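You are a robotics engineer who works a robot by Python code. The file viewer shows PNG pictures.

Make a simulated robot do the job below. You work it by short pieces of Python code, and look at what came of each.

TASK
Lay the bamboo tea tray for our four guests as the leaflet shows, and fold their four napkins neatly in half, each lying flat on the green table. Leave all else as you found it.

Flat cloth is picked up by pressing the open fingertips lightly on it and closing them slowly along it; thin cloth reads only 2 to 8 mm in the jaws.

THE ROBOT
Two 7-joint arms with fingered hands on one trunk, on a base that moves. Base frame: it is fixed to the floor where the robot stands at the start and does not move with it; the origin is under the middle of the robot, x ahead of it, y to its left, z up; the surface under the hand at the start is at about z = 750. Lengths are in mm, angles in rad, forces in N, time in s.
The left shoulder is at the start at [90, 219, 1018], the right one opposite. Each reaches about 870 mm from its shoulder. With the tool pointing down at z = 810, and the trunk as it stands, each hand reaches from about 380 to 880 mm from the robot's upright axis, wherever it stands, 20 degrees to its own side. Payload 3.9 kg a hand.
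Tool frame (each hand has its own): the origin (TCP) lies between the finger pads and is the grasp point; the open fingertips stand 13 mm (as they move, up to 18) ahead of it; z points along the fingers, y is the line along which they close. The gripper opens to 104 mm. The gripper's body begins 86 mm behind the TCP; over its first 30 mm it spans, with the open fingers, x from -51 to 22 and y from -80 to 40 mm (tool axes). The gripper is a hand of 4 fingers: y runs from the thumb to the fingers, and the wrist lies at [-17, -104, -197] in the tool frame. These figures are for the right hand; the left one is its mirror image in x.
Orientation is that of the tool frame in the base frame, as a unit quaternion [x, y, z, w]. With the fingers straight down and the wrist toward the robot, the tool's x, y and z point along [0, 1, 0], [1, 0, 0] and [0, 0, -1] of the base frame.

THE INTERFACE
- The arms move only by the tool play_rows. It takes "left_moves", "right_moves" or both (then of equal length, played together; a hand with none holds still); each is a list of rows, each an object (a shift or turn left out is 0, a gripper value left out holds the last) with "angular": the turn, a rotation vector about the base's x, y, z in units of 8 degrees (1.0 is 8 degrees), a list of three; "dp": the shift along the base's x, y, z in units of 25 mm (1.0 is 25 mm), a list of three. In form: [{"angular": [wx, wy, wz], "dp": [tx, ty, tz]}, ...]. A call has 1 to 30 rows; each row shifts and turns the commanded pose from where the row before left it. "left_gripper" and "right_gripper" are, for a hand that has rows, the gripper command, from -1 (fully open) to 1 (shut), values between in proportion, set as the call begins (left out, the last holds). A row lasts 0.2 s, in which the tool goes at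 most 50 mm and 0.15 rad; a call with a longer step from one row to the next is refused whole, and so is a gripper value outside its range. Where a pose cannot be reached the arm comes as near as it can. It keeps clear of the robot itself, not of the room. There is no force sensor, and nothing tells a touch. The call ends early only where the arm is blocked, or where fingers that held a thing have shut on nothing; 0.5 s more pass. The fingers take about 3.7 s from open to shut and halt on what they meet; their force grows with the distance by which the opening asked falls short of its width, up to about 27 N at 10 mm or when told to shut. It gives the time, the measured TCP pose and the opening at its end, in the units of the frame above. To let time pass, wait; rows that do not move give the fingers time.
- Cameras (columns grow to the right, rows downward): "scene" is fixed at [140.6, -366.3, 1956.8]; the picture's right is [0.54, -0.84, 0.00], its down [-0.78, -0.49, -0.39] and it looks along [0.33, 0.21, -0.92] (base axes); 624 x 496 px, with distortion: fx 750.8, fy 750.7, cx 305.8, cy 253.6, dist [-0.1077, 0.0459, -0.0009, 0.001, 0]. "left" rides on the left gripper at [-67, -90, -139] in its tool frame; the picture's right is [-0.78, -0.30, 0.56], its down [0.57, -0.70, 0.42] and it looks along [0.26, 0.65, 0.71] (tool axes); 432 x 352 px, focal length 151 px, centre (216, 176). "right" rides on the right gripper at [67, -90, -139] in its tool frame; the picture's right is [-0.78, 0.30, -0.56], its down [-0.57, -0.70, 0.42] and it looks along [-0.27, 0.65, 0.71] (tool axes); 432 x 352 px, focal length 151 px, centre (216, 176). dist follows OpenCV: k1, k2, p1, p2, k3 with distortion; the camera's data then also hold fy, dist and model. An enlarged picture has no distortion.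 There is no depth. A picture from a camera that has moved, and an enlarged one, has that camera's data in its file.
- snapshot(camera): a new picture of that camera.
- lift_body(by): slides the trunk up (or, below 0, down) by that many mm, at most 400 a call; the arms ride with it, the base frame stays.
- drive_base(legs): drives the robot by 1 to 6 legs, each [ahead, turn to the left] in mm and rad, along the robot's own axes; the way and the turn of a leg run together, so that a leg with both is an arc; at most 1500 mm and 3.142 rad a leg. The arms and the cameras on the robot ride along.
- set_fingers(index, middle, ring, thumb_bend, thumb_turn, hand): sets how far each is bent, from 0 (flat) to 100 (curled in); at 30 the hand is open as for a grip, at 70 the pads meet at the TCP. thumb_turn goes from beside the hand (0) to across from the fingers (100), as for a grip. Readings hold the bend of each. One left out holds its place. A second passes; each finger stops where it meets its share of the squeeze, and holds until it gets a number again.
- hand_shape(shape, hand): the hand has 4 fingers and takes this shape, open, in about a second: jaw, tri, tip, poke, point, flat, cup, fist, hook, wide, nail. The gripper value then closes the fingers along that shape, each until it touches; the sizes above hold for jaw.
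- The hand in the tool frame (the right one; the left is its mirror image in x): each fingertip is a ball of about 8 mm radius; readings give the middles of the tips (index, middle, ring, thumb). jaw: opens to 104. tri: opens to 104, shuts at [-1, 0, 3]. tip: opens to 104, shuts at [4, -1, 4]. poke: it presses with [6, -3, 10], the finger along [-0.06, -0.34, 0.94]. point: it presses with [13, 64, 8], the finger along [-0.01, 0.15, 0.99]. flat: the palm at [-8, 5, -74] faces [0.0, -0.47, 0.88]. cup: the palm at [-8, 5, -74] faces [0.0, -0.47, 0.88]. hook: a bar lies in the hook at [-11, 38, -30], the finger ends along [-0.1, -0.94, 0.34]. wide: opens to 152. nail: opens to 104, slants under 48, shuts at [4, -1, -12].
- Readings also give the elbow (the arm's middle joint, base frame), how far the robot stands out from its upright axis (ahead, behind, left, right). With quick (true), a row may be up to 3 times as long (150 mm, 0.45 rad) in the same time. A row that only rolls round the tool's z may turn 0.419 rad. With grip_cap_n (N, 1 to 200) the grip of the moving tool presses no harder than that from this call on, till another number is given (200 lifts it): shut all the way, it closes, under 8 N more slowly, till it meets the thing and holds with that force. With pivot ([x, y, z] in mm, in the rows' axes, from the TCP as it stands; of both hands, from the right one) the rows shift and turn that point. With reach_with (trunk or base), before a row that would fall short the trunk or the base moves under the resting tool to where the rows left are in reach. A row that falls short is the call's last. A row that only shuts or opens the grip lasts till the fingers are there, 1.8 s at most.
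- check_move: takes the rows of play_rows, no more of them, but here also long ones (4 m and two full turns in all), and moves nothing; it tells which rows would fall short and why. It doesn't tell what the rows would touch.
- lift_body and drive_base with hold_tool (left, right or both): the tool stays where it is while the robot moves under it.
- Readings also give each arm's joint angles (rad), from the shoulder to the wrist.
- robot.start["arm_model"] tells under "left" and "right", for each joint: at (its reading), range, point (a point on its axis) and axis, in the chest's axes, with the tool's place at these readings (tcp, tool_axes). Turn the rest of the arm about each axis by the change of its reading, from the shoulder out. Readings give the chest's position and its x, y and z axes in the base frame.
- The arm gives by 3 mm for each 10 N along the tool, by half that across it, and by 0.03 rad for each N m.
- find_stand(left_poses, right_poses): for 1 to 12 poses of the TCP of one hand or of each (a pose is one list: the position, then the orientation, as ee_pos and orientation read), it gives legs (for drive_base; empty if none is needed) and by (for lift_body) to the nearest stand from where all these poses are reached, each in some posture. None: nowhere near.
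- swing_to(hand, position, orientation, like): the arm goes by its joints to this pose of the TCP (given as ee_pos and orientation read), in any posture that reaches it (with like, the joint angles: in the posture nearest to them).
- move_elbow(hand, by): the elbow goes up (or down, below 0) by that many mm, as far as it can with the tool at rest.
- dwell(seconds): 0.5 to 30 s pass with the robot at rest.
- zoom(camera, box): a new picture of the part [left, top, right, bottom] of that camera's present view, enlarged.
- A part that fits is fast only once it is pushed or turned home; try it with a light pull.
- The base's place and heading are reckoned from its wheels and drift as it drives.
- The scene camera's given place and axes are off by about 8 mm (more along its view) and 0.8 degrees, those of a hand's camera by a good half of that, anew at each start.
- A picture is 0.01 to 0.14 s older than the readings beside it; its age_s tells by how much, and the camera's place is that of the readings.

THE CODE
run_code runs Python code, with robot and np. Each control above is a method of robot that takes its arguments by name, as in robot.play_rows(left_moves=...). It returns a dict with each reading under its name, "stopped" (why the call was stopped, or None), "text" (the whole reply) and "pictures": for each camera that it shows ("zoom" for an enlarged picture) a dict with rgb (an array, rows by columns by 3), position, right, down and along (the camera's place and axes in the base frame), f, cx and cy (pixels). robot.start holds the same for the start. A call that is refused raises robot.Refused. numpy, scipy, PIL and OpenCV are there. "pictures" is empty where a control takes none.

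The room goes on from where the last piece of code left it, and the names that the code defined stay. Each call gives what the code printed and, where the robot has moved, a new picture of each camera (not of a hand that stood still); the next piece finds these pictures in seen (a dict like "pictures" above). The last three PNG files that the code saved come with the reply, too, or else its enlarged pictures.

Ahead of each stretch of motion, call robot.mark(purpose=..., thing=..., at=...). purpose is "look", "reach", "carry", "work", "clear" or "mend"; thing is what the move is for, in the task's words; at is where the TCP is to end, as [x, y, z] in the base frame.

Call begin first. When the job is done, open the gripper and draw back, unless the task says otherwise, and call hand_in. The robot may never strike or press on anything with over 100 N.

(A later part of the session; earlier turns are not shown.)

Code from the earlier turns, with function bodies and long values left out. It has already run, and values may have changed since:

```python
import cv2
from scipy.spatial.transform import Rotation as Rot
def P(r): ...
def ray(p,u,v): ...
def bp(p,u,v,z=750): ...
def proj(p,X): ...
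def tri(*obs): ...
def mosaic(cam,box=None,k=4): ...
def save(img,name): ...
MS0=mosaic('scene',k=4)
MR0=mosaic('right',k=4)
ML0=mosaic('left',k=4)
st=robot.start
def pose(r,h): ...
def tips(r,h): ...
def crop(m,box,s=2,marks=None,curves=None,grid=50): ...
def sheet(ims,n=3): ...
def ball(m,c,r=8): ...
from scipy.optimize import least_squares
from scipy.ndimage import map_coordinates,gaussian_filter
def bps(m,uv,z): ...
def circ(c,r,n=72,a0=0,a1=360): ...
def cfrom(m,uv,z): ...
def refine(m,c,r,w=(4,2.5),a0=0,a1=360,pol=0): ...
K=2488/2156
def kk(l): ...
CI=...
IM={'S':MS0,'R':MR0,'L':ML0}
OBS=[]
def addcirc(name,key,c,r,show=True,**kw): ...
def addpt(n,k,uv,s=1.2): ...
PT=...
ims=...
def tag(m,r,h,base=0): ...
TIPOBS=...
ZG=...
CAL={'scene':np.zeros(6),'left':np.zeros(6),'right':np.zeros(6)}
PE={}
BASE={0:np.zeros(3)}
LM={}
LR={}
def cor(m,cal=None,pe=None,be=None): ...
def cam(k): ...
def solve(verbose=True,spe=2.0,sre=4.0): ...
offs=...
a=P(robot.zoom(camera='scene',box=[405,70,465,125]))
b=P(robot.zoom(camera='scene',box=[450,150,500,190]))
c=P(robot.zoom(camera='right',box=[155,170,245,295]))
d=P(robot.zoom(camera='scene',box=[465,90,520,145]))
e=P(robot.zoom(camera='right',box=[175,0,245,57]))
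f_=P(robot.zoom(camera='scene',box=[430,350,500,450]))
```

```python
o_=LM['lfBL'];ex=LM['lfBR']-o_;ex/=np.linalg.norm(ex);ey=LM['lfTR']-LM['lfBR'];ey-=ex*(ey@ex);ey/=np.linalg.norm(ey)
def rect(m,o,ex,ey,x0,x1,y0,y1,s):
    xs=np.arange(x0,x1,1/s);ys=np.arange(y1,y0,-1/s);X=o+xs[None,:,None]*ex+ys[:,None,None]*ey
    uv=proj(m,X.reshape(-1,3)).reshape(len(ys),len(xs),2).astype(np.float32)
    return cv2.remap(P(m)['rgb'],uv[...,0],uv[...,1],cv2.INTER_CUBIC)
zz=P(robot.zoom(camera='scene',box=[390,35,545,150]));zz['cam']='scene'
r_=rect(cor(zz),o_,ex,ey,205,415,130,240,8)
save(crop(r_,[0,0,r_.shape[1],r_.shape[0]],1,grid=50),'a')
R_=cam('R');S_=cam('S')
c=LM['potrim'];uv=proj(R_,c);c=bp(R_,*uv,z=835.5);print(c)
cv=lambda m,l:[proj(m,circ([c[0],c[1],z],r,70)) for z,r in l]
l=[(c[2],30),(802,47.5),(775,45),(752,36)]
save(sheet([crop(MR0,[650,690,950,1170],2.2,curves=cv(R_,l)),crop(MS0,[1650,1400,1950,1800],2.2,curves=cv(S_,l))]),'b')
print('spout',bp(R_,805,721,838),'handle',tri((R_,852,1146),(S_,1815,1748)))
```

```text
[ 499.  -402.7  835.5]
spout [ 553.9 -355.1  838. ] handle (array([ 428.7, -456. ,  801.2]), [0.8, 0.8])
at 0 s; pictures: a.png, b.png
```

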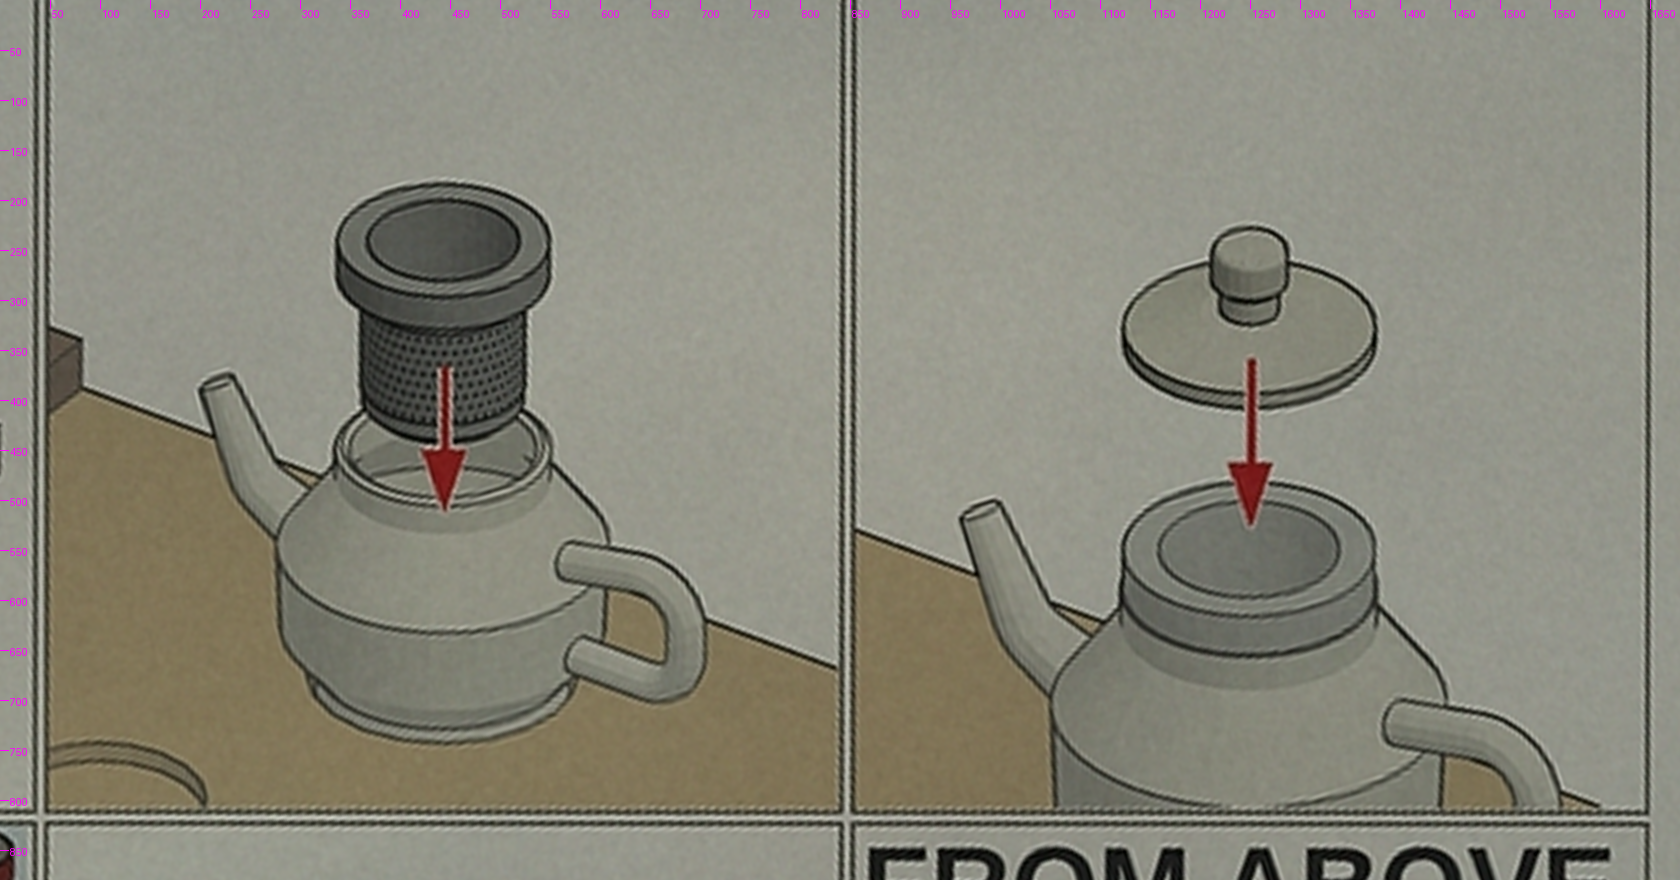

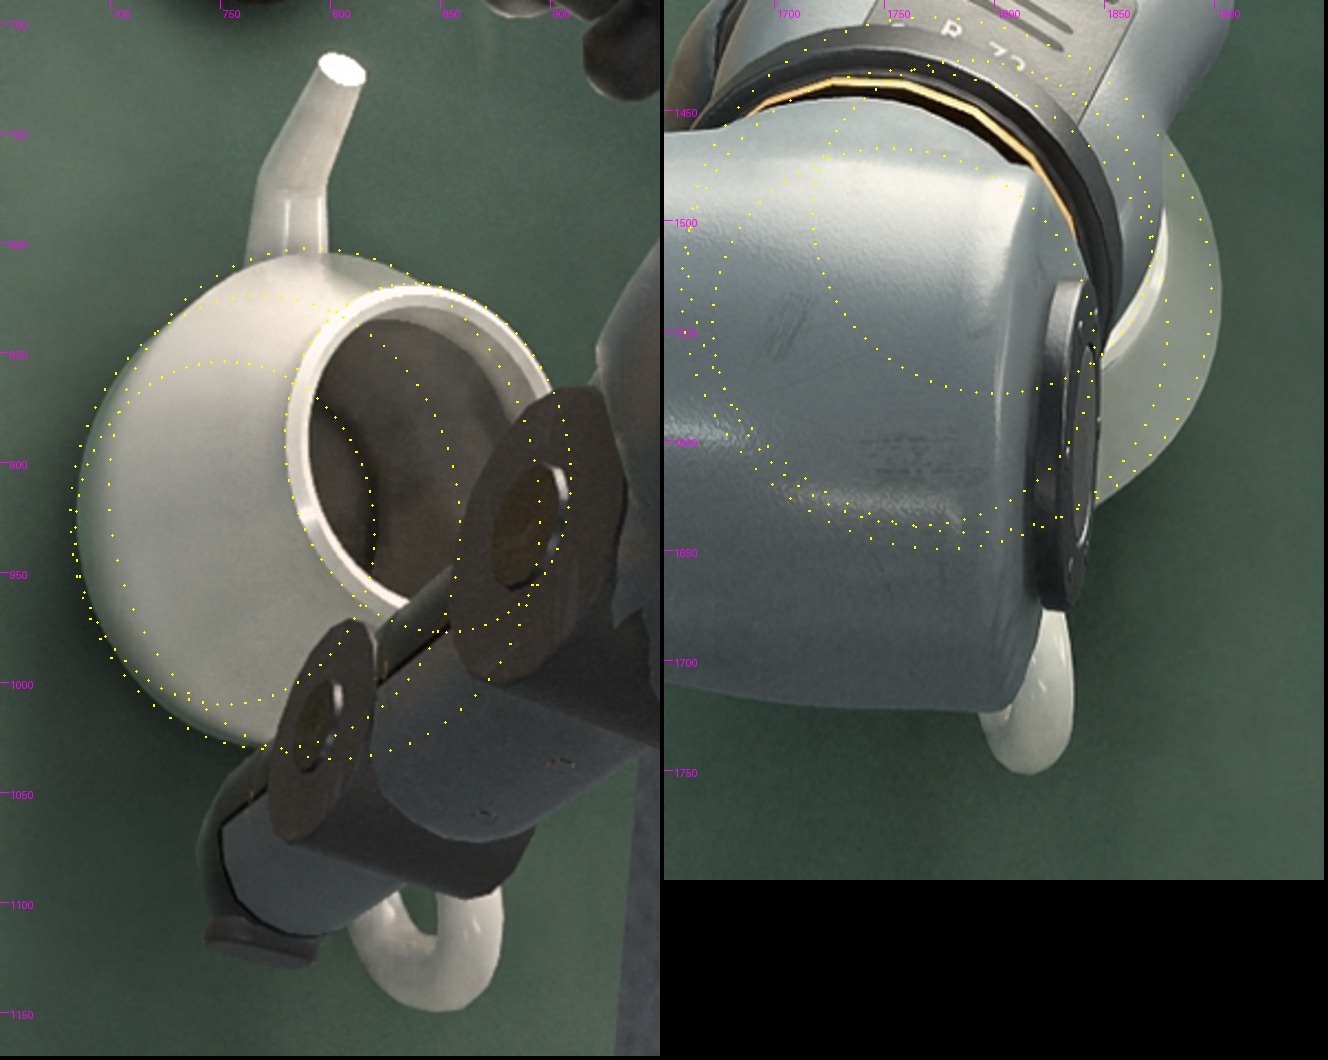

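```python
from scipy.spatial.transform import Slerp
RN=Rot.from_matrix(np.array([[0,1,0],[1,0,0],[0,0,-1.]]).T)
def ori(yaw,pitch=0,roll=0):
    """yaw of tool y in deg; pitch>0: fingers point forward (wrist back); roll about tool y"""
    return Rot.from_euler('z',yaw,degrees=True)*Rot.from_euler('y',-pitch,degrees=True)*Rot.from_euler('x',roll,degrees=True)*RN
def yawof(R): y=R.apply([0,1,0]);return np.degrees(np.arctan2(y[1],y[0]))
last=dict(st)
CMD={h:pose(st,h) for h in('left','right')}
def dense(p0,R0,wps):
    # wps: (pos,R,v,blend)
    Ps=[np.array(p0,float)];Rs=[R0];V=[];B=[]
    for w in wps:
        Ps.append(np.array(w[0],float));Rs.append(w[1] if w[1] is not None else Rs[-1]);V.append(w[2] if len(w)>2 else 45);B.append(w[3] if len(w)>3 else 40)
    Q=[np.zeros(3)]
    for i in range(1,len(Ps)): Q.append(Q[-1]+(Rs[i]*Rs[i-1].inv()).as_rotvec())
    L=[max(np.linalg.norm(Ps[i+1]-Ps[i]),(Rs[i+1]*Rs[i].inv()).magnitude()*330,1e-3) for i in range(len(V))]
    S=np.r_[0,np.cumsum(L)];s=np.linspace(0,S[-1],max(int(S[-1]*2),40));sl=Slerp(S,Rot.concatenate(Rs))
    lin=lambda t:np.stack([np.interp(t,S,np.array(Ps)[:,k]) for k in range(3)],-1)
    X=lin(s);RR=sl(s);q=RR.as_quat();v=np.array(V,float)[np.clip(np.searchsorted(S,s,side='right')-1,0,len(V)-1)]
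    for i in range(1,len(Ps)-1):
        b=min(B[i-1],L[i-1]*(.5 if i>1 else .8),L[i]*(.5 if i<len(Ps)-2 else .8))
        if b<.5: continue
        m=np.abs(s-S[i])<b
        if not m.any(): continue
        t=((s[m]-S[i]+b)/(2*b))[:,None]
        X[m]=(1-t)**2*lin(S[i]-b)+2*t*(1-t)*Ps[i]+t**2*lin(S[i]+b)
        a=(sl(S[i]-b)*Rs[i].inv()).as_rotvec();c=(sl(S[i]+b)*Rs[i].inv()).as_rotvec()
        q[m]=(Rot.from_rotvec((1-t)**2*a+t**2*c)*Rs[i]).as_quat()
    return s,X,Rot.from_quat(q),v
def plan(p0,R0,wps,acc=22,n=None):
    s,X,RR,v=dense(p0,R0,wps);ds=s[1]-s[0];v=v.copy();v[0]=min(v[0],acc*.3);v[-1]=min(v[-1],acc*.3)
    for i in range(1,len(s)): v[i]=min(v[i],np.sqrt(v[i-1]**2+2*acc*ds))
    for i in range(len(s)-2,-1,-1): v[i]=min(v[i],np.sqrt(v[i+1]**2+2*acc*ds))
    t=np.r_[0,np.cumsum(2*ds/(v[1:]+v[:-1]))];N=max(int(np.ceil(t[-1]-.02)),1,n or 0)
    tt=np.linspace(0,t[-1],N+1);Xs=np.stack([np.interp(tt,t,X[:,k]) for k in range(3)],1);Rr=Slerp(t,RR)(np.clip(tt,0,t[-1]))
    return torows(Xs,Rr)
def torows(Xs,Rr):
    return [dict(dp=[float(a) for a in (Xs[i+1]-Xs[i])/25],angular=[float(a) for a in (Rr[i+1]*Rr[i].inv()).as_rotvec()/np.radians(8)]) for i in range(len(Xs)-1)]
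def chk(h,wps,p=None):
    p0,R0=CMD[h];Xs=[p0]+[np.array(w[0],float) for w in wps];Rr=[R0]+[w[1] for w in wps]
    r=robot.check_move(**{h+'_moves':torows(np.array(Xs),Rr)});print(r['text']);return r
r=chk('right',[((501,-405,870),ori(-35)),((501,-405,790),ori(-35)),((501,-405,860),ori(-35)),((494,-67,860),ori(28)),((494,-67,803),ori(28)),((494,-67,900),ori(28)),((692,-168,900),ori(15)),((692,-168,800),ori(15)),((692,-168,920),ori(15)),((494,-67,920),ori(28)),((494,-67,850),ori(28))])
print(r.keys())
for n,p,y in [('s2',(812,-396,760),0),('s3',(898,-376,760),10),('s4',(980,-384,760),20),('h1',(364,33,776),45),('h4',(403,-204,776),20)]:
    print(n);chk('right',[((482,-367,900),ori(y)),((p[0],p[1],850),ori(y)),(p,ori(y))])
```

```text
every row is in reach
right fingertips at the last pose, as now bent (base frame): [[541.0, -29.0, 847.0], [552.0, -48.0, 846.0], [563.0, -70.0, 850.0], [441.0, -95.0, 849.0]]
dict_keys(['stopped', 'text', 'every row is in reach', 'right fingertips at the last pose, as now bent (base frame)', 'pictures'])
s2
right hand would fall short: row 2, 3 (row 2: the arm is stretched; short by 6.0 mm and 0.0 rad; no clear posture reaches the last pose from here; it does with the base 100.0 mm ahead and 0.0 to the left; it does with the tool turned by [0.0, -0.524, 0.0] rad about the base axes; with reach_with the robot looks for a place from which the rows are in reach)
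right fingertips at the last pose, as now bent (base frame): [[871.0, -384.0, 757.0], [872.0, -407.0, 756.0], [871.0, -431.0, 760.0], [752.0, -396.0, 759.0]]
s3
right hand would fall short: row 2, 3 (row 2: the arm is stretched; short by 95.0 mm and 0.0 rad; no clear posture reaches the last pose from here; it does with the base 200.0 mm ahead and 0.0 to the left; with reach_with the robot looks for a place from which the rows are in reach)
right fingertips at the last pose, as now bent (base frame): [[954.0, -354.0, 757.0], [959.0, -376.0, 756.0], [962.0, -400.0, 760.0], [839.0, -386.0, 759.0]]
s4
right hand would fall short: row 2, 3 (row 2: the arm is stretched; short by 192.0 mm and 0.0 rad; no clear posture reaches the last pose from here; it does with the base 300.0 mm ahead and 0.0 to the left; with reach_with the robot looks for a place from which the rows are in reach)
right fingertips at the last pose, as now bent (base frame): [[1031.0, -352.0, 757.0], [1040.0, -374.0, 756.0], [1047.0, -397.0, 760.0], [924.0, -404.0, 759.0]]
h1
right hand would fall short: row 2, 3 (row 2: joint 1, 4 at its end (1 is at the shoulder); short by 193.0 mm and 0.0 rad; another posture of the arm reaches the last pose; with reach_with the robot looks for a place from which the rows are in reach)
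right fingertips at the last pose, as now bent (base frame): [[397.0, 83.0, 773.0], [414.0, 68.0, 772.0], [431.0, 50.0, 776.0], [322.0, -9.0, 775.0]]
h4
right hand would fall short: row 2, 3 (row 2: joint 4, 6 at its end (1 is at the shoulder); short by 82.0 mm and 0.017 rad; another posture of the arm reaches the last pose; with reach_with the robot looks for a place from which the rows are in reach)
right fingertips at the last pose, as now bent (base frame): [[454.0, -172.0, 773.0], [463.0, -194.0, 772.0], [470.0, -217.0, 776.0], [347.0, -224.0, 775.0]]
at 0 s; pictures: scene
```

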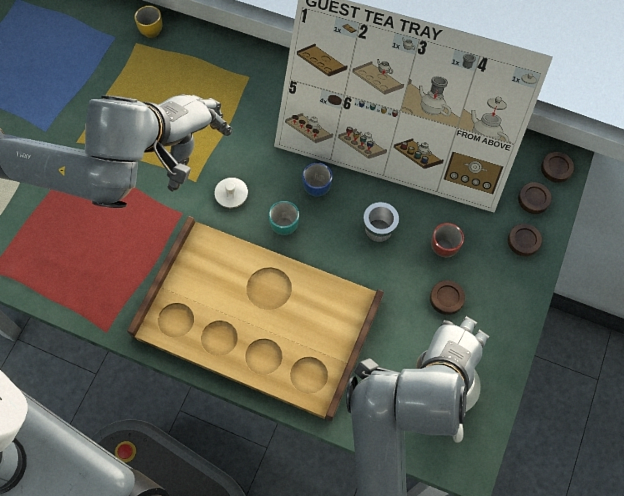

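```python
AM=st['arm_model']
def rod(a,t):
    K_=np.array([[0,-a[2],a[1]],[a[2],0,-a[0]],[-a[1],a[0],0]]);return np.eye(3)+np.sin(t)*K_+(1-np.cos(t))*K_@K_
AMn={h:dict(at=np.array(m['at']),lo=np.array(m['range'])[:,0],hi=np.array(m['range'])[:,1],pt=np.array(m['point']),ax=np.array(m['axis'])/np.linalg.norm(m['axis'],axis=1)[:,None],tcp=np.array(m['tcp']),R=Rot.from_matrix(np.array(m['tool_axes']).T).as_matrix()) for h,m in AM.items()}
def fk(h,q):
    m=AMn[h];R=np.eye(3);t=np.zeros(3);pts=[];ax=[]
    for i in range(7):
        pts.append(R@m['pt'][i]+t);ax.append(R@m['ax'][i])
        Ri=rod(m['ax'][i],q[i]-m['at'][i]);t=t+R@(m['pt'][i]-Ri@m['pt'][i]);R=R@Ri
    return R@m['tcp']+t,R@m['R'],np.array(pts),np.array(ax)
def ik(h,p,R,q0,it=60,mar=.06):
    m=AMn[h];q=np.array(q0,float);Rm=R.as_matrix()
    for _ in range(it):
        x,Rx,pts,ax=fk(h,q);e=np.r_[(p-x)/300,Rot.from_matrix(Rm@Rx.T).as_rotvec()]
        if np.linalg.norm(e)<1e-3: break
        J=np.vstack([np.cross(ax,x-pts).T/300,ax.T]);free=np.ones(7,bool)
        for _2 in range(3):
            Jf=J*free;dq=Jf.T@np.linalg.solve(Jf@Jf.T+.003*np.eye(6),e)
            bad=((q>=m['hi']-mar-1e-6)&(dq>0))|((q<=m['lo']+mar+1e-6)&(dq<0))
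            if not (bad&free).any():break
            free&=~bad
        dq*=min(1,.4/max(np.abs(dq).max(),1e-9));q=np.clip(q+dq,m['lo']+mar,m['hi']-mar)
    return q,np.linalg.norm(e),pts
def tochest(p,R,b):
    Rz=Rot.from_euler('z',-b[2]);return Rz.apply(np.array(p,float)-[b[0],b[1],b[3]]),Rz*R
rng=np.random.default_rng(0)
def sols(h,p,R,b,n=12):
    pc,Rc=tochest(p,R,b);m=AMn[h];out=[]
    for k in range(n):
        q0=m['at'] if k==0 else np.clip(m['at']+rng.normal(0,.7,7),m['lo'],m['hi'])
        q,e,pts=ik(h,pc,Rc,q0)
        if e<3e-3: out.append((np.minimum(q-m['lo'],m['hi']-q).min(),q,pts[3]+[0,0,b[3]]))
    return sorted(out,key=lambda a:-a[0])
for h in AMn:
    pts=AMn[h]['pt'];print(h,np.linalg.norm(pts[3]-pts[1]),np.linalg.norm(pts[5]-pts[3]),np.linalg.norm(pts[5]-pts[1]))
    mx=0
    for q4 in (0.04,.3,.6,1,2,2.5):
        q=AMn[h]['at'].copy();q[3]=q4;pp=fk(h,q)[2];print(q4,round(np.linalg.norm(pp[5]-pp[1])),end='; ')
    print()
np.set_printoptions(precision=2)
for b in [(0,0,0,1003),(0,0,0,1150),(0,0,0,1250)]:
  for n,p in [('h1',(364,33,776)),('h4',(403,-204,776))]:
    for y in (0,45,90):
        s=sols('right',p,ori(y),b);print(b,n,y,len(s),s[0] if s else '')
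def fs(h,l): 
    r=robot.find_stand(**{h+'_poses':[list(map(float,p))+list(map(float,R.as_quat())) for p,R in l]});print(r['text'])
fs('right',[((980,-384,760),ori(15))])
fs('right',[((980,-384,760),ori(15)),((403,-204,776),ori(60))])
fs('right',[((980,-384,760),ori(15)),((403,-204,776),ori(0))])
fs('right',[((980,-384,760),ori(0)),((403,-204,776),ori(90)),((364,33,776),ori(90))])
```

```text
left 290.73661620098704 352.4124146507896 407.7750482802988
0.04 635; 0.3 643; 0.6 638; 1 609; 2 439; 2.5 311; 
right 290.7077742338516 352.0590433435846 356.6810620147922
0.04 635; 0.3 642; 0.6 637; 1 608; 2 436; 2.5 308; 
(0, 0, 0, 1003) h1 0 2 (np.float64(0.06000000000000005), array([ 0.05, -0.14, -1.04,  2.24, -0.63, -1.95,  0.68]), array([  97.72, -156.  ,  721.55]))
(0, 0, 0, 1003) h1 45 5 (np.float64(0.12263466024894587), array([-0.02, -0.17, -0.83,  2.39, -0.14, -1.85, -0.08]), array([  84.67, -152.83,  721.43]))
(0, 0, 0, 1003) h1 90 6 (np.float64(0.145021814304354), array([ 0.35,  0.25, -0.59,  2.37,  0.9 , -1.81, -0.3 ]), array([ 199.83, -269.47,  745.1 ]))
(0, 0, 0, 1003) h4 0 0 
(0, 0, 0, 1003) h4 45 0 
(0, 0, 0, 1003) h4 90 12 (np.float64(0.289109591571052), array([-0.85,  2.2 ,  0.75,  2.18,  2.57, -0.77, -1.21]), array([ 153.83, -458.56, 1144.53]))
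(0, 0, 0, 1150) h1 0 6 (np.float64(0.4340433281376177), array([-0.05,  0.18, -1.1 ,  2.08, -0.53, -1.57,  1.02]), array([  69.29, -249.05,  860.62]))
(0, 0, 0, 1150) h1 45 7 (np.float64(0.3047341854636416), array([-0.23,  0.09, -0.84,  2.21, -0.07, -1.34, -0.05]), array([  22.26, -226.87,  863.14]))
(0, 0, 0, 1150) h1 90 8 (np.float64(0.35047404252868386), array([ 0.09,  0.28, -0.71,  2.16,  0.69, -1.51, -0.61]), array([ 119.56, -282.16,  869.66]))
(0, 0, 0, 1150) h4 0 8 (np.float64(0.17562384207056736), array([-0.47, -0.16, -0.31,  2.34, -0.25, -1.28, -0.01]), array([ -30.94, -163.47,  882.66]))
(0, 0, 0, 1150) h4 45 11 (np.float64(0.16844990537546112), array([-0.31,  0.26, -0.11,  2.34,  0.59, -1.45, -0.53]), array([   4.29, -292.86,  875.23]))
(0, 0, 0, 1150) h4 90 11 (np.float64(0.35906821134549105), array([-0.06,  0.59, -0.12,  2.15,  1.21, -1.63, -1.03]), array([  81.22, -381.16,  906.59]))
(0, 0, 0, 1250) h1 0 9 (np.float64(0.6260292063409956), array([ 0.08,  0.34, -1.23,  1.86, -0.44, -1.38,  1.33]), array([ 105.41, -292.93,  970.08]))
(0, 0, 0, 1250) h1 45 9 (np.float64(0.5411437014757856), array([-0.21,  0.22, -0.87,  1.97, -0.04, -1.03,  0.05]), array([  24.96, -262.2 ,  965.4 ]))
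(0, 0, 0, 1250) h1 90 8 (np.float64(0.5698444931989111), array([ 0.13,  0.41, -0.86,  1.94,  0.75, -1.17, -0.66]), array([ 129.82, -316.94,  981.25]))
(0, 0, 0, 1250) h4 0 10 (np.float64(0.42070723051308656), array([-0.42,  0.4 , -0.47,  2.09, -0.17, -0.97,  0.58]), array([ -33.38, -318.59,  994.39]))
(0, 0, 0, 1250) h4 45 10 (np.float64(0.41660247631523095), array([-0.35,  0.26, -0.17,  2.1 ,  0.58, -1.18, -0.66]), array([  -9.43, -288.85,  977.62]))
(0, 0, 0, 1250) h4 90 8 (np.float64(0.5800235255075423), array([-0.04,  0.73, -0.36,  1.93,  1.24, -1.29, -1.16]), array([  85.76, -407.74, 1026.33]))
legs: [[0.0, -0.464], [335.4, 0.0], [0.0, 0.464]]
by: 0.0
legs: [[0.0, -0.644], [375.0, 0.0], [0.0, 0.906]]
by: 200.0
legs: [[0.0, -0.244], [309.2, 0.0], [0.0, 0.506]]
by: 200.0
legs: [[0.0, -0.464], [335.4, 0.0], [0.0, 0.726]]
by: 200.0
at 0 s; pictures: scene
```

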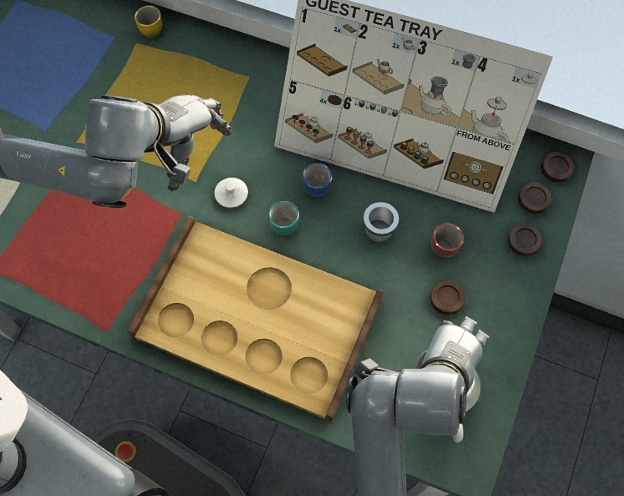

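```python
np.set_printoptions(precision=1)
S_=cam('S')
for z in (150,200,250,300): print(z,[bp(S_,*(np.array(uv)*K),z) for uv in [(560,1470),(800,1630),(440,1548),(330,1500)]])
for z in (950,1000,1050,1100): print(z,[bp(S_,*(np.array(uv)*K),z) for uv in [(90,1350),(440,1600),(470,1650)]])
print('table',[bp(S_,*(np.array(uv)*K),752) for uv in [(10,1036),(600,1280),(1210,1535),(1640,1712),(2042,530),(1688,1710),(470,0),(1000,180),(1810,453)]])
print('table R',[bp(cam('R'),*uv,752) for uv in [(914,1358),(5,1303),(985,462),(920,392)]])
print('sill corner',tri((cam('R'),1115,474),(cam('R'),1115.1,474)) if 0 else '')
for z in (900,800,700,600):
    Ro=ori(90,60)
    wps=[((500,-300,900),ori(45,30)),((400,-100,z),Ro)]+[((x,0,z),Ro) for x in range(300,-60,-20)]
    p0,R0=CMD['right'];r=robot.check_move(right_moves=torows(np.array([p0]+[w[0] for w in wps],float),[R0]+[w[1] for w in wps]));print(z,r['text'].split('\n')[0])
zz=robot.zoom(camera='scene',box=[0,330,270,496])
```

```text
150 [array([235.2, 113.5, 150. ]), array([235.6, -92.3, 150. ]), array([147.2, 152.2, 150. ]), array([132.1, 238.2, 150. ])]
200 [array([232.7, 100.2, 200. ]), array([233. , -99.9, 200. ]), array([147.1, 137.8, 200. ]), array([132.4, 221.4, 200. ])]
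250 [array([230.1,  87. , 250. ]), array([ 230.5, -107.4,  250. ]), array([147. , 123.5, 250. ]), array([132.8, 204.7, 250. ])]
300 [array([227.6,  73.7, 300. ]), array([ 227.9, -115. ,  300. ]), array([146.9, 109.1, 300. ]), array([133.1, 188. , 300. ])]
950 [array([132.4,  89.3, 950. ]), array([130. , -89.5, 950. ]), array([ 121.4, -110.7,  950. ])]
1000 [array([ 133. ,   66.6, 1000. ]), array([ 130.7, -103.3, 1000. ]), array([ 122.5, -123.4, 1000. ])]
1050 [array([ 133.5,   44. , 1050. ]), array([ 131.3, -117. , 1050. ]), array([ 123.6, -136.1, 1050. ])]
1100 [array([ 134.1,   21.3, 1100. ]), array([ 132. , -130.8, 1100. ]), array([ 124.7, -148.8, 1100. ])]
table [array([231.2, 319.8, 752. ]), array([288.4,  -8. , 752. ]), array([ 341.8, -320.9,  752. ]), array([ 378.1, -526.2,  752. ]), array([1053.9, -431.5,  752. ]), array([ 390.4, -544.3,  752. ]), array([893.1, 536. , 752. ]), array([950.4, 186.2, 752. ]), array([1031.5, -301.3,  752. ])]
table R [array([ 378.2, -544.7,  752. ]), array([ 329.3, -262.8,  752. ]), array([1056.1, -427.2,  752. ]), array([1071.5, -327. ,  752. ])]
sill corner 
900 right hand would fall short: row 3, 4, 5, 6, 7, 8, 9, 10, 11, 12, 13, 14, 15, 16, 17, 18, 19, 20 (row 3: joint 4, 5 at its end (1 is at the shoulder); short by 20.0 mm and 0.0 rad; no clear posture reaches the last pose from here; it does with the base -100.0 mm ahead and 0.0 to the left and the trunk moved by 300.0; with reach_with the robot looks for a place from which the rows are in reach)
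800 right hand would fall short: row 6, 7, 8, 9, 10, 11, 12, 13, 14, 15, 16, 17, 18, 19, 20 (row 6: joint 4, 5 at its end (1 is at the shoulder); short by 7.0 mm and 0.0 rad; no clear posture reaches the last pose from here; it does with the base -100.0 mm ahead and 0.0 to the left and the trunk moved by 150.0; with reach_with the robot looks for a place from which the rows are in reach)
700 right hand would fall short: row 20 (row 20: the arm would meet the robot's body; short by 11.0 mm and 0.0 rad; no clear posture reaches the last pose from here; it does with the base -100.0 mm ahead and 0.0 to the left; with reach_with the robot looks for a place from which the rows are in reach)
600 right hand would fall short: row 20 (row 20: the arm would meet the robot's body; short by 11.0 mm and 0.0 rad; no clear posture reaches the last pose from here; it does with the base -100.0 mm ahead and 0.0 to the left; with reach_with the robot looks for a place from which the rows are in reach)
at 0 s; pictures: scene, 112_zoom.png
```

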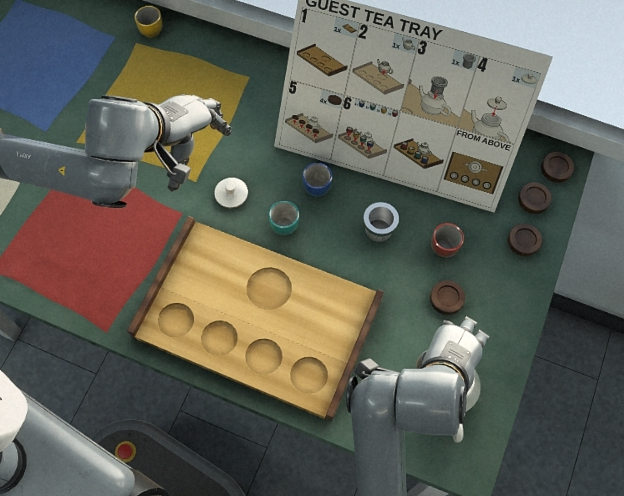

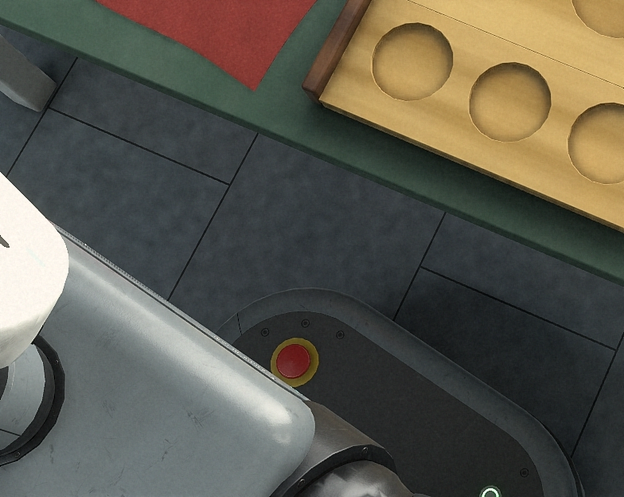

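```python
GR={'left':-1,'right':-1}
def brief(r):
    global last
    last=r
    s='t=%.1f stopped=%s'%(r['time_s'],r['stopped'])
    for h in('left','right'):
        p,R=pose(r,h);e=(R*CMD[h][1].inv()).as_rotvec()*1000
        s+='\n %s %s yaw %.1f err %s rot %s gap %.1f bend %s elbow %s q %s'%(h,p,yawof(R),p-CMD[h][0],e.round(),r[h+'_finger_gap'],np.round(r[h+'_bend']),np.round(r[h+'_elbow']),[round(a,2) for a in r[h+'_joint angles']])
    print(s,'\n base',r['robot x, y, heading'],'chest',r['chest position'])
def adv(h,rows):
    p,R=CMD[h];p=p.copy()
    for w in rows: p=p+np.array(w.get('dp',[0,0,0]))*25;R=Rot.from_rotvec(np.array(w.get('angular',[0,0,0]))*np.radians(8))*R
    return p,R
ZR=dict(dp=[0,0,0],angular=[0,0,0])
def go(left=None,right=None,lg=None,rg=None,acc=22,dry=False,force=False,pre=0,post=0,sync=True,**kw):
    W={h:w for h,w in(('left',left),('right',right)) if w is not None}
    rows={h:(plan(*CMD[h],w,acc) if len(w) else []) for h,w in W.items()};n=max(len(r) for r in rows.values())
    for h,w in W.items():
        if len(rows[h])<n: rows[h]=plan(*CMD[h],w,acc,n) if (len(w) and sync) else rows[h]+[ZR]*(n-len(rows[h]))
        rows[h]=[ZR]*pre+rows[h]+[ZR]*post
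    n+=pre+post
    assert n<=30,n
    a={h+'_moves':r for h,r in rows.items()}
    c=robot.check_move(**a);ok='every row is in reach' in c['text']
    if dry or not ok: print(n,'rows:',c['text'].split('\n')[0])
    if dry: return
    if not ok and not force: raise RuntimeError('not in reach')
    if lg is not None:a['left_gripper']=float(lg)
    if rg is not None:a['right_gripper']=float(rg)
    r=robot.play_rows(**a,**kw)
    for h in rows: CMD[h]=adv(h,rows[h])
    print(n,'rows');brief(r)
    if r['stopped']:
        print(r['text'])
        for h in rows: CMD[h]=pose(r,h)
        raise RuntimeError('stopped')
    return r
def mark(p,t,at): robot.mark(purpose=p,thing=t,at=[float(a) for a in at])
BID=0
def shot(key,h,box=None,k=4):
    m=mosaic(h,box,k)
    if h!='scene': tag(m,last,h,BID)
    IM[key]=m;return m
def gv(w,full=104): return 1-2*w/full
mark('reach','teapot',(501,-405,790))
r=go(right=[((501,-405,858),ori(-35),40)])
print(r['text'])
m=shot('R1','right');save(m,'a')
```

```text
7 rows
t=1.8 stopped=None
 left [551.7  86.6 980.8] yaw -0.4 err [ 0.2 -0.1 -0.2] rot [0. 0. 0.] gap 103.7 bend [30. 30. 30. 30. 98.] elbow [ 317.  399. 1035.] q [1.32, 1.03, -0.81, 2.13, 1.15, -1.71, 1.25]
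 right [ 501.4 -405.   858. ] yaw -35.1 err [0.4 0.  0. ] rot [ 4.  0. -1.] gap 103.7 bend [30. 30. 30. 30. 98.] elbow [ 138. -464.  855.] q [0.16, 0.99, 0.1, 2.24, 0.61, -1.83, 1.0] 
 base [-0.6, 0.0, 0.001] chest [-0.0, -0.0, 1003.5]
time_s: 1.8
left_ee_pos: [551.7, 86.6, 980.8]
left_orientation: [0.71, 0.705, -0.001, -0.001]
left_finger_gap: 103.7
left_shape: jaw
left_bend: [30.0, 30.0, 30.0, 30.0, 98.0]
left_fingertips: [[-12.0, 59.0, 3.2], [10.2, 60.2, 3.4], [35.4, 60.6, 0.6], [0.3, -59.3, 0.9]]
left_joint angles: [1.318, 1.031, -0.81, 2.129, 1.154, -1.709, 1.248]
left_elbow: [316.9, 399.0, 1034.9]
right_ee_pos: [501.4, -405.0, 858.0]
right_orientation: [0.887, 0.461, 0.001, -0.002]
right_finger_gap: 103.7
right_shape: jaw
right_bend: [30.0, 30.0, 30.0, 30.0, 98.0]
right_fingertips: [[11.9, 58.4, 3.1], [-11.4, 60.0, 4.3], [-35.7, 59.7, 0.3], [-0.4, -60.4, 1.5]]
right_joint angles: [0.161, 0.99, 0.099, 2.244, 0.613, -1.831, 1.002]
right_elbow: [138.0, -464.2, 855.1]
right joints allow a turn about the tool's z of: [1.745, -4.014]
trunk travel left (down, up): [-456.0, 484.0]
robot x, y, heading: [-0.6, 0.0, 0.001]
stands out: [630.0, 240.0, 470.0, 540.0]
chest position: [-0.0, -0.0, 1003.5]
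chest axes: [[1.0, 0.0, -0.0002], [0.0, 1.0, 0.0], [0.0002, 0.0, 1.0]]
at 2 s; pictures: scene, right, a.png
```

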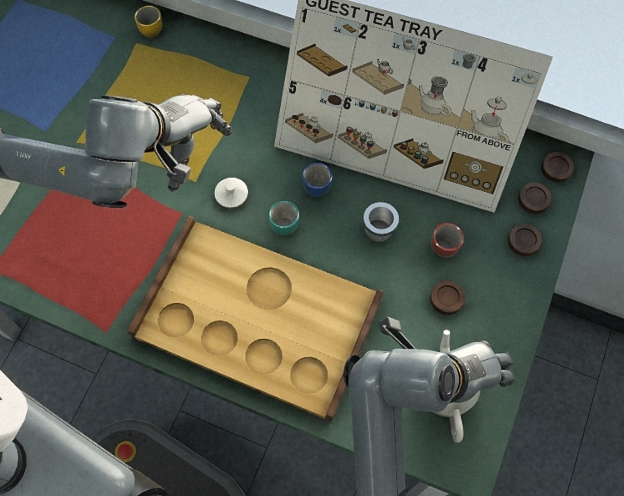

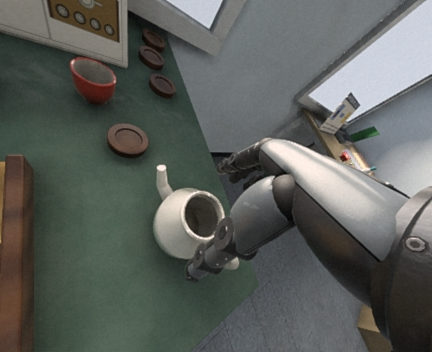

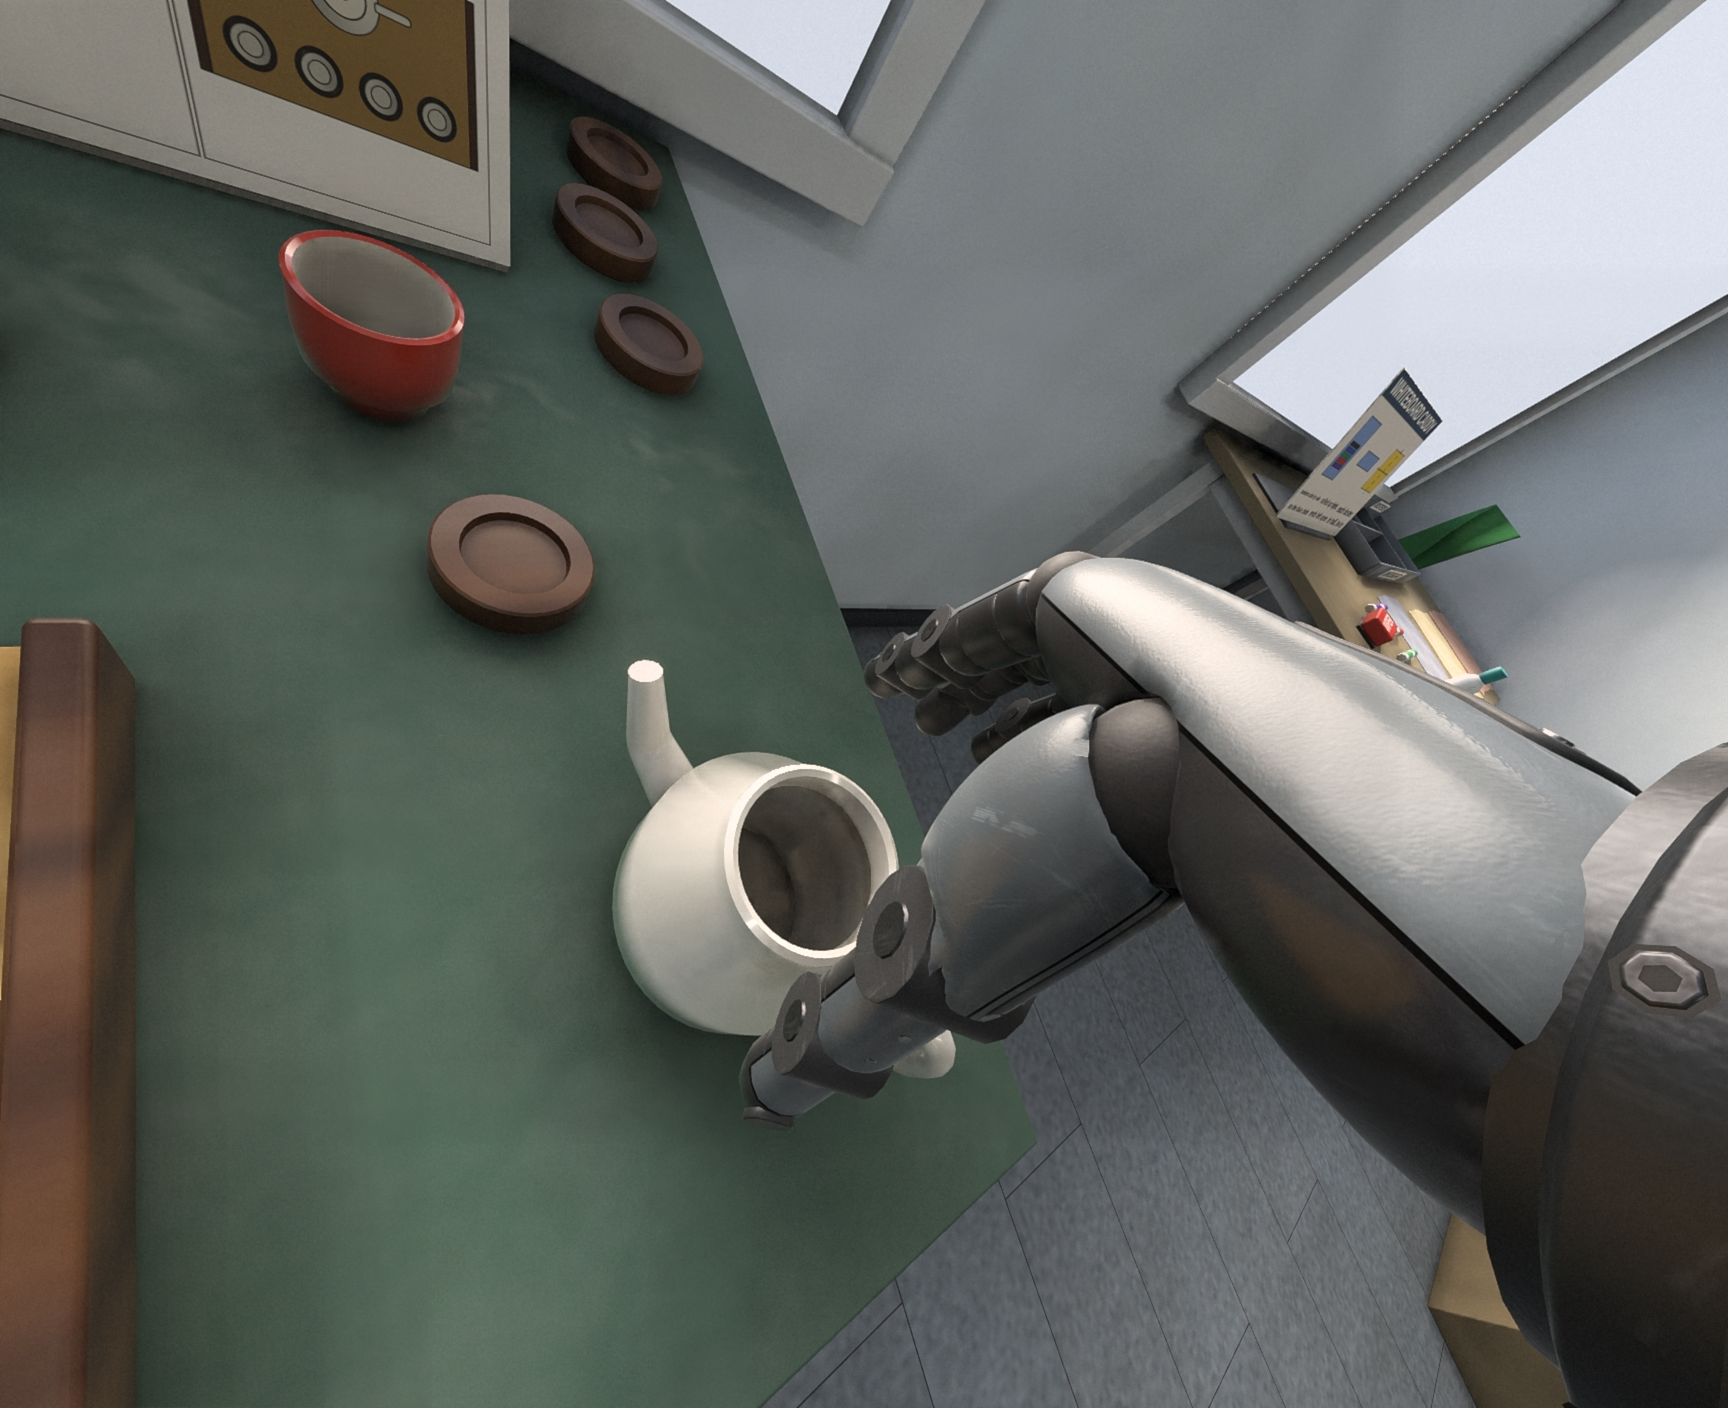

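```python
ims=[]
def addc(name,key,pts,z=None,**kw):
    z=LM[name][2] if z is None else z
    c,r=cfrom(IM[key],pts,z);kw.setdefault('w',(2.5,2));addcirc(name,key,c,r,**kw)
addc('red','R1',[(279,262),(320,231),(400,251),(464,315),(425,345),(330,316)])
addc('s1','R1',[(429,542),(495,495),(594,570),(525,617)])
addc('s1_in','R1',[(460,545),(500,511),(570,565),(525,593)])
addc('s2','R1',[(601,312),(628,295),(703,355),(678,376)])
addc('potrim','R1',[(725,842),(760,775),(805,764),(870,797),(898,860),(750,925),(820,959)])
addpt('lfBR','R1',(510,266));addpt('faBR','R1',(478,170))
addpt('spout','R1',(645,671));addpt('spout','R',(805,721))
m=shot('S1','scene',[400,300,540,450]);save(m,'b')
addpt('tabFR','R',(914,1361),2);addpt('tabFR','R1',(1036,1140),2)
addpt('tabBR','R',(985,462),1.5);addpt('tabBR','R1',(670,148),1.5)
addpt('sill1','R',(1115,474));addpt('sill1','R1',(839,117));addpt('sill2','R',(1112,541));addpt('sill2','R1',(863,224));addpt('sill3','R',(1144,516));addpt('sill3','R1',(894,171))
solve();save(sheet(ims,6),'a')
```

```text
red R1 [ 732.3 -275.9  799.2] 27.28 0.14
s1 R1 [ 645.6 -326.7  766.5] 29.97 0.11
s1_in R1 [ 646.4 -326.8  766.5] 20.12 0.11
s2 R1 [ 822.9 -395.1  766.5] 30.59 0.26
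potrim R1 [ 498.4 -404.9  830. ] 32.02 0.08
  tip R 0 [ 2.3 -4.4]
  tip R 1 [-1.3 -4. ]
  tip R 2 [4.2 0.5]
  tip R 3 [1.6 0.7]
  tip L 0 [ 0.6 -0.2]
  tip L 1 [ 3.6 -3.2]
  tip L 2 [0.5 3.9]
  tip L 3 [-3.8 -6.3]
cost 33.8 {'scene': array([-0.2, -0.1,  6.5,  8.8,  0.6,  5.1]), 'left': array([-1.1, -5.7, -3.4,  1.9, -0.3, -3.4]), 'right': array([ 1.4, -2.9,  8.1, -2.8, -3.1, -1. ])}
{'R': array([-0.7, -0.5, -0.6,  4.4,  2.1, -0.3]), 'L': array([ 0.3,  0.2,  2. , -1.5, -1. ,  1.5]), 'R1': array([ 0.3,  0.2, -1.9, -1.7,  3.8,  0.2])} {}
bluFR [788.1 499.1 754.7] 0 | bluNR [537.8 472.7 754.5] 0 | blue [707.8 -31.  800.5] 25.7 | faBR [ 846.9 -309.3  789.2] 0 | faPot [ 856.7 -260.5  824.6] 0 | faTL [ 854.4 -214.8  838.8] 0 | g1 [870.8 102.9 992.4] 0 | g26 [830.5  -8.7 878. ] 0 | g37 [ 853.2 -106.7  877.9] 0 | g48 [ 875.5 -204.9  878. ] 0 | h1 [364.4  32.  771.4] 30.2 | h2 [377.4 -46.8 771.4] 30.2 | h3 [ 390.4 -125.7  771.4] 30.2 | h4 [ 403.2 -204.4  771.4] 30.2 | hp [493.9 -67.7 771.3] 38.3 | lfBL [738.5  81.9 758.4] 0 | lfBR [ 832.8 -326.1  758.9] 0 | lfTR [ 980.  -292.5 1017.7] 0 | lid [613.8  92.4 765.6] 30.0 | potrim [ 502.6 -406.5  829.2] 31.1 | red [ 725.2 -281.7  800.7] 26.0 | redFR [537.1 145.7 754.7] 0 | s1 [ 643.7 -330.5  768.5] 28.3 | s1_in [ 643.8 -330.5  768.6] 19.3 | s2 [ 811.6 -395.9  768.6] 28.9 | s3 [ 897.  -375.7  768.7] 28.7 | s4 [ 978.7 -384.4  768.6] 28.8 | sill1 [1096.6 -548.3  825.4] 0 | sill2 [1132.4 -628.   757.6] 0 | sill3 [1058.1 -592.8  828.9] 0 | spout [ 565.3 -359.1  824.4] 0 | strainer [ 692.  -168.3  808. ] 30.1 | strainer_in [ 691.9 -168.3  808.1] 21.2 | tabBR [ 982.4 -413.2  786. ] 0 | tabFR [ 376.7 -550.5  746.5] 0 | teal [612.9 -22.5 800.6] 25.8 | yelNL [551.  407.2 754.5] 0 | yelNR [601.1 162.9 754.5] 0 | yellow [838.7 446.1 800.6] 25.9 |
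at 2 s; pictures: b.png, a.png
```

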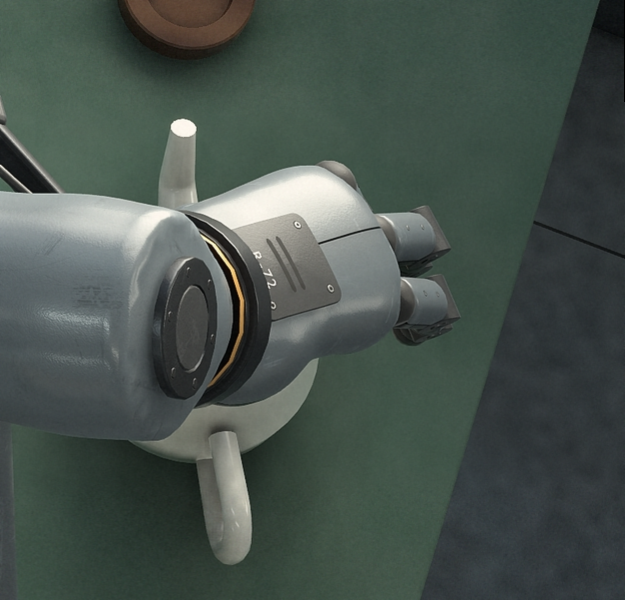

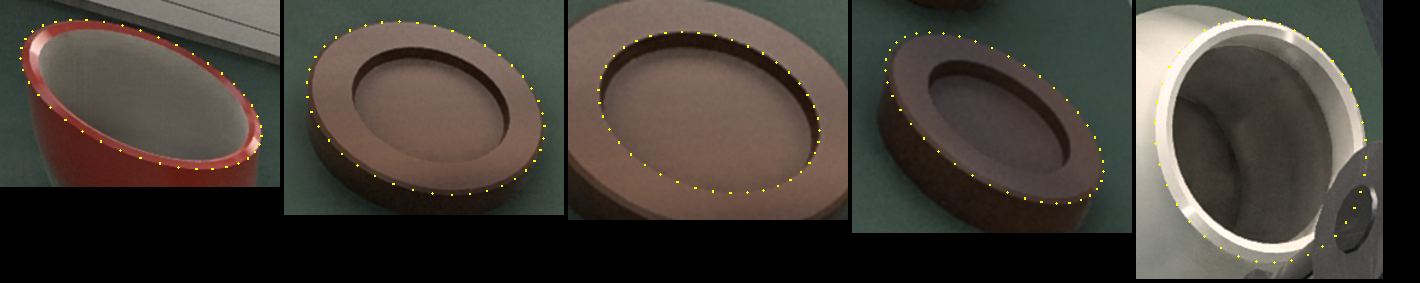

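```python
addpt('spout','S1',(182,128),1)
addpt('tabBR','S',np.array([2042,531])*K,30)
OBS[:]=[o for o in OBS if o['n'] not in('tabBR','sill1','sill2','sill3')]
solve()
c=LM['potrim'];R_=cam('R1')
l=[(c[2],30.5),(800,47),(775,45),(753,36)]
cvs=lambda m,c,l:[proj(m,circ([c[0],c[1],z],r,70)) for z,r in l]
save(sheet([crop(IM['R1'],[590,640,970,1090],2,curves=cvs(R_,c,l)),crop(IM['S1'],[100,100,400,580],2,curves=cvs(cam('S1'),c,l))]),'a')
d=LM['spout']-c;print(np.degrees(np.arctan2(d[1],d[0])),d)
```

```text
tip R 0 [ 2.3 -4.5]
  tip R 1 [-1.3 -4.1]
  tip R 2 [4.3 0.4]
  tip R 3 [1.4 0.7]
  tip L 0 [ 0.6 -0.2]
  tip L 1 [ 3.6 -3.2]
  tip L 2 [0.4 3.9]
  tip L 3 [-3.8 -6. ]
cost 33.9 {'scene': array([ 0.1, -0.8,  6.4,  8.3,  0.4,  5. ]), 'left': array([-1.1, -5.7, -3.3,  1.7, -0.2, -3.5]), 'right': array([ 1.5, -3. ,  8.1, -3.1, -3.8, -0.9])}
{'R': array([-0.6, -0.5, -0.6,  3.9,  1.7, -0.2]), 'L': array([ 0.3,  0.2,  2. , -1.5, -0.9,  1.6]), 'R1': array([ 0.1,  0.2, -1.8, -0.8,  4.1,  0.1])} {}
bluFR [788.  499.1 754.6] 0 | bluNR [537.7 472.7 754.3] 0 | blue [707.8 -31.  800.3] 25.7 | faBR [ 847.1 -309.3  788.9] 0 | faPot [ 856.8 -260.4  824.3] 0 | faTL [ 854.5 -214.8  838.6] 0 | g1 [870.9 103.  992.2] 0 | g26 [830.7  -8.7 877.8] 0 | g37 [ 853.4 -106.6  877.7] 0 | g48 [ 875.7 -204.9  877.8] 0 | h1 [364.5  32.  771.2] 30.2 | h2 [377.4 -46.8 771.2] 30.2 | h3 [ 390.4 -125.7  771.2] 30.2 | h4 [ 403.2 -204.4  771.3] 30.2 | hp [494.  -67.8 771.2] 38.3 | lfBL [738.5  82.  758.2] 0 | lfBR [ 832.9 -326.1  758.7] 0 | lfTR [ 980.2 -292.5 1017.5] 0 | lid [613.8  92.5 765.5] 30.0 | potrim [ 502.2 -406.1  830.1] 30.9 | red [ 725.3 -281.7  800.6] 26.0 | redFR [537.1 145.8 754.6] 0 | s1 [ 643.9 -330.6  768.2] 28.4 | s1_in [ 644.  -330.5  768.3] 19.4 | s2 [ 811.7 -395.9  768.3] 28.9 | s3 [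 897.2 -375.7  768.4] 28.7 | s4 [ 978.9 -384.4  768.3] 28.8 | spout [ 563.6 -358.4  826.8] 0 | strainer [ 692.1 -168.3  807.9] 30.1 | strainer_in [ 692.  -168.3  807.9] 21.2 | tabFR [ 376.9 -549.4  747.6] 0 | teal [612.9 -22.4 800.4] 25.8 | yelNL [550.9 407.2 754.3] 0 | yelNR [601.1 163.  754.4] 0 | yellow [838.7 446.1 800.5] 25.9 | 
37.77571779066032 [61.4 47.6 -3.3]
at 2 s; pictures: a.png
```

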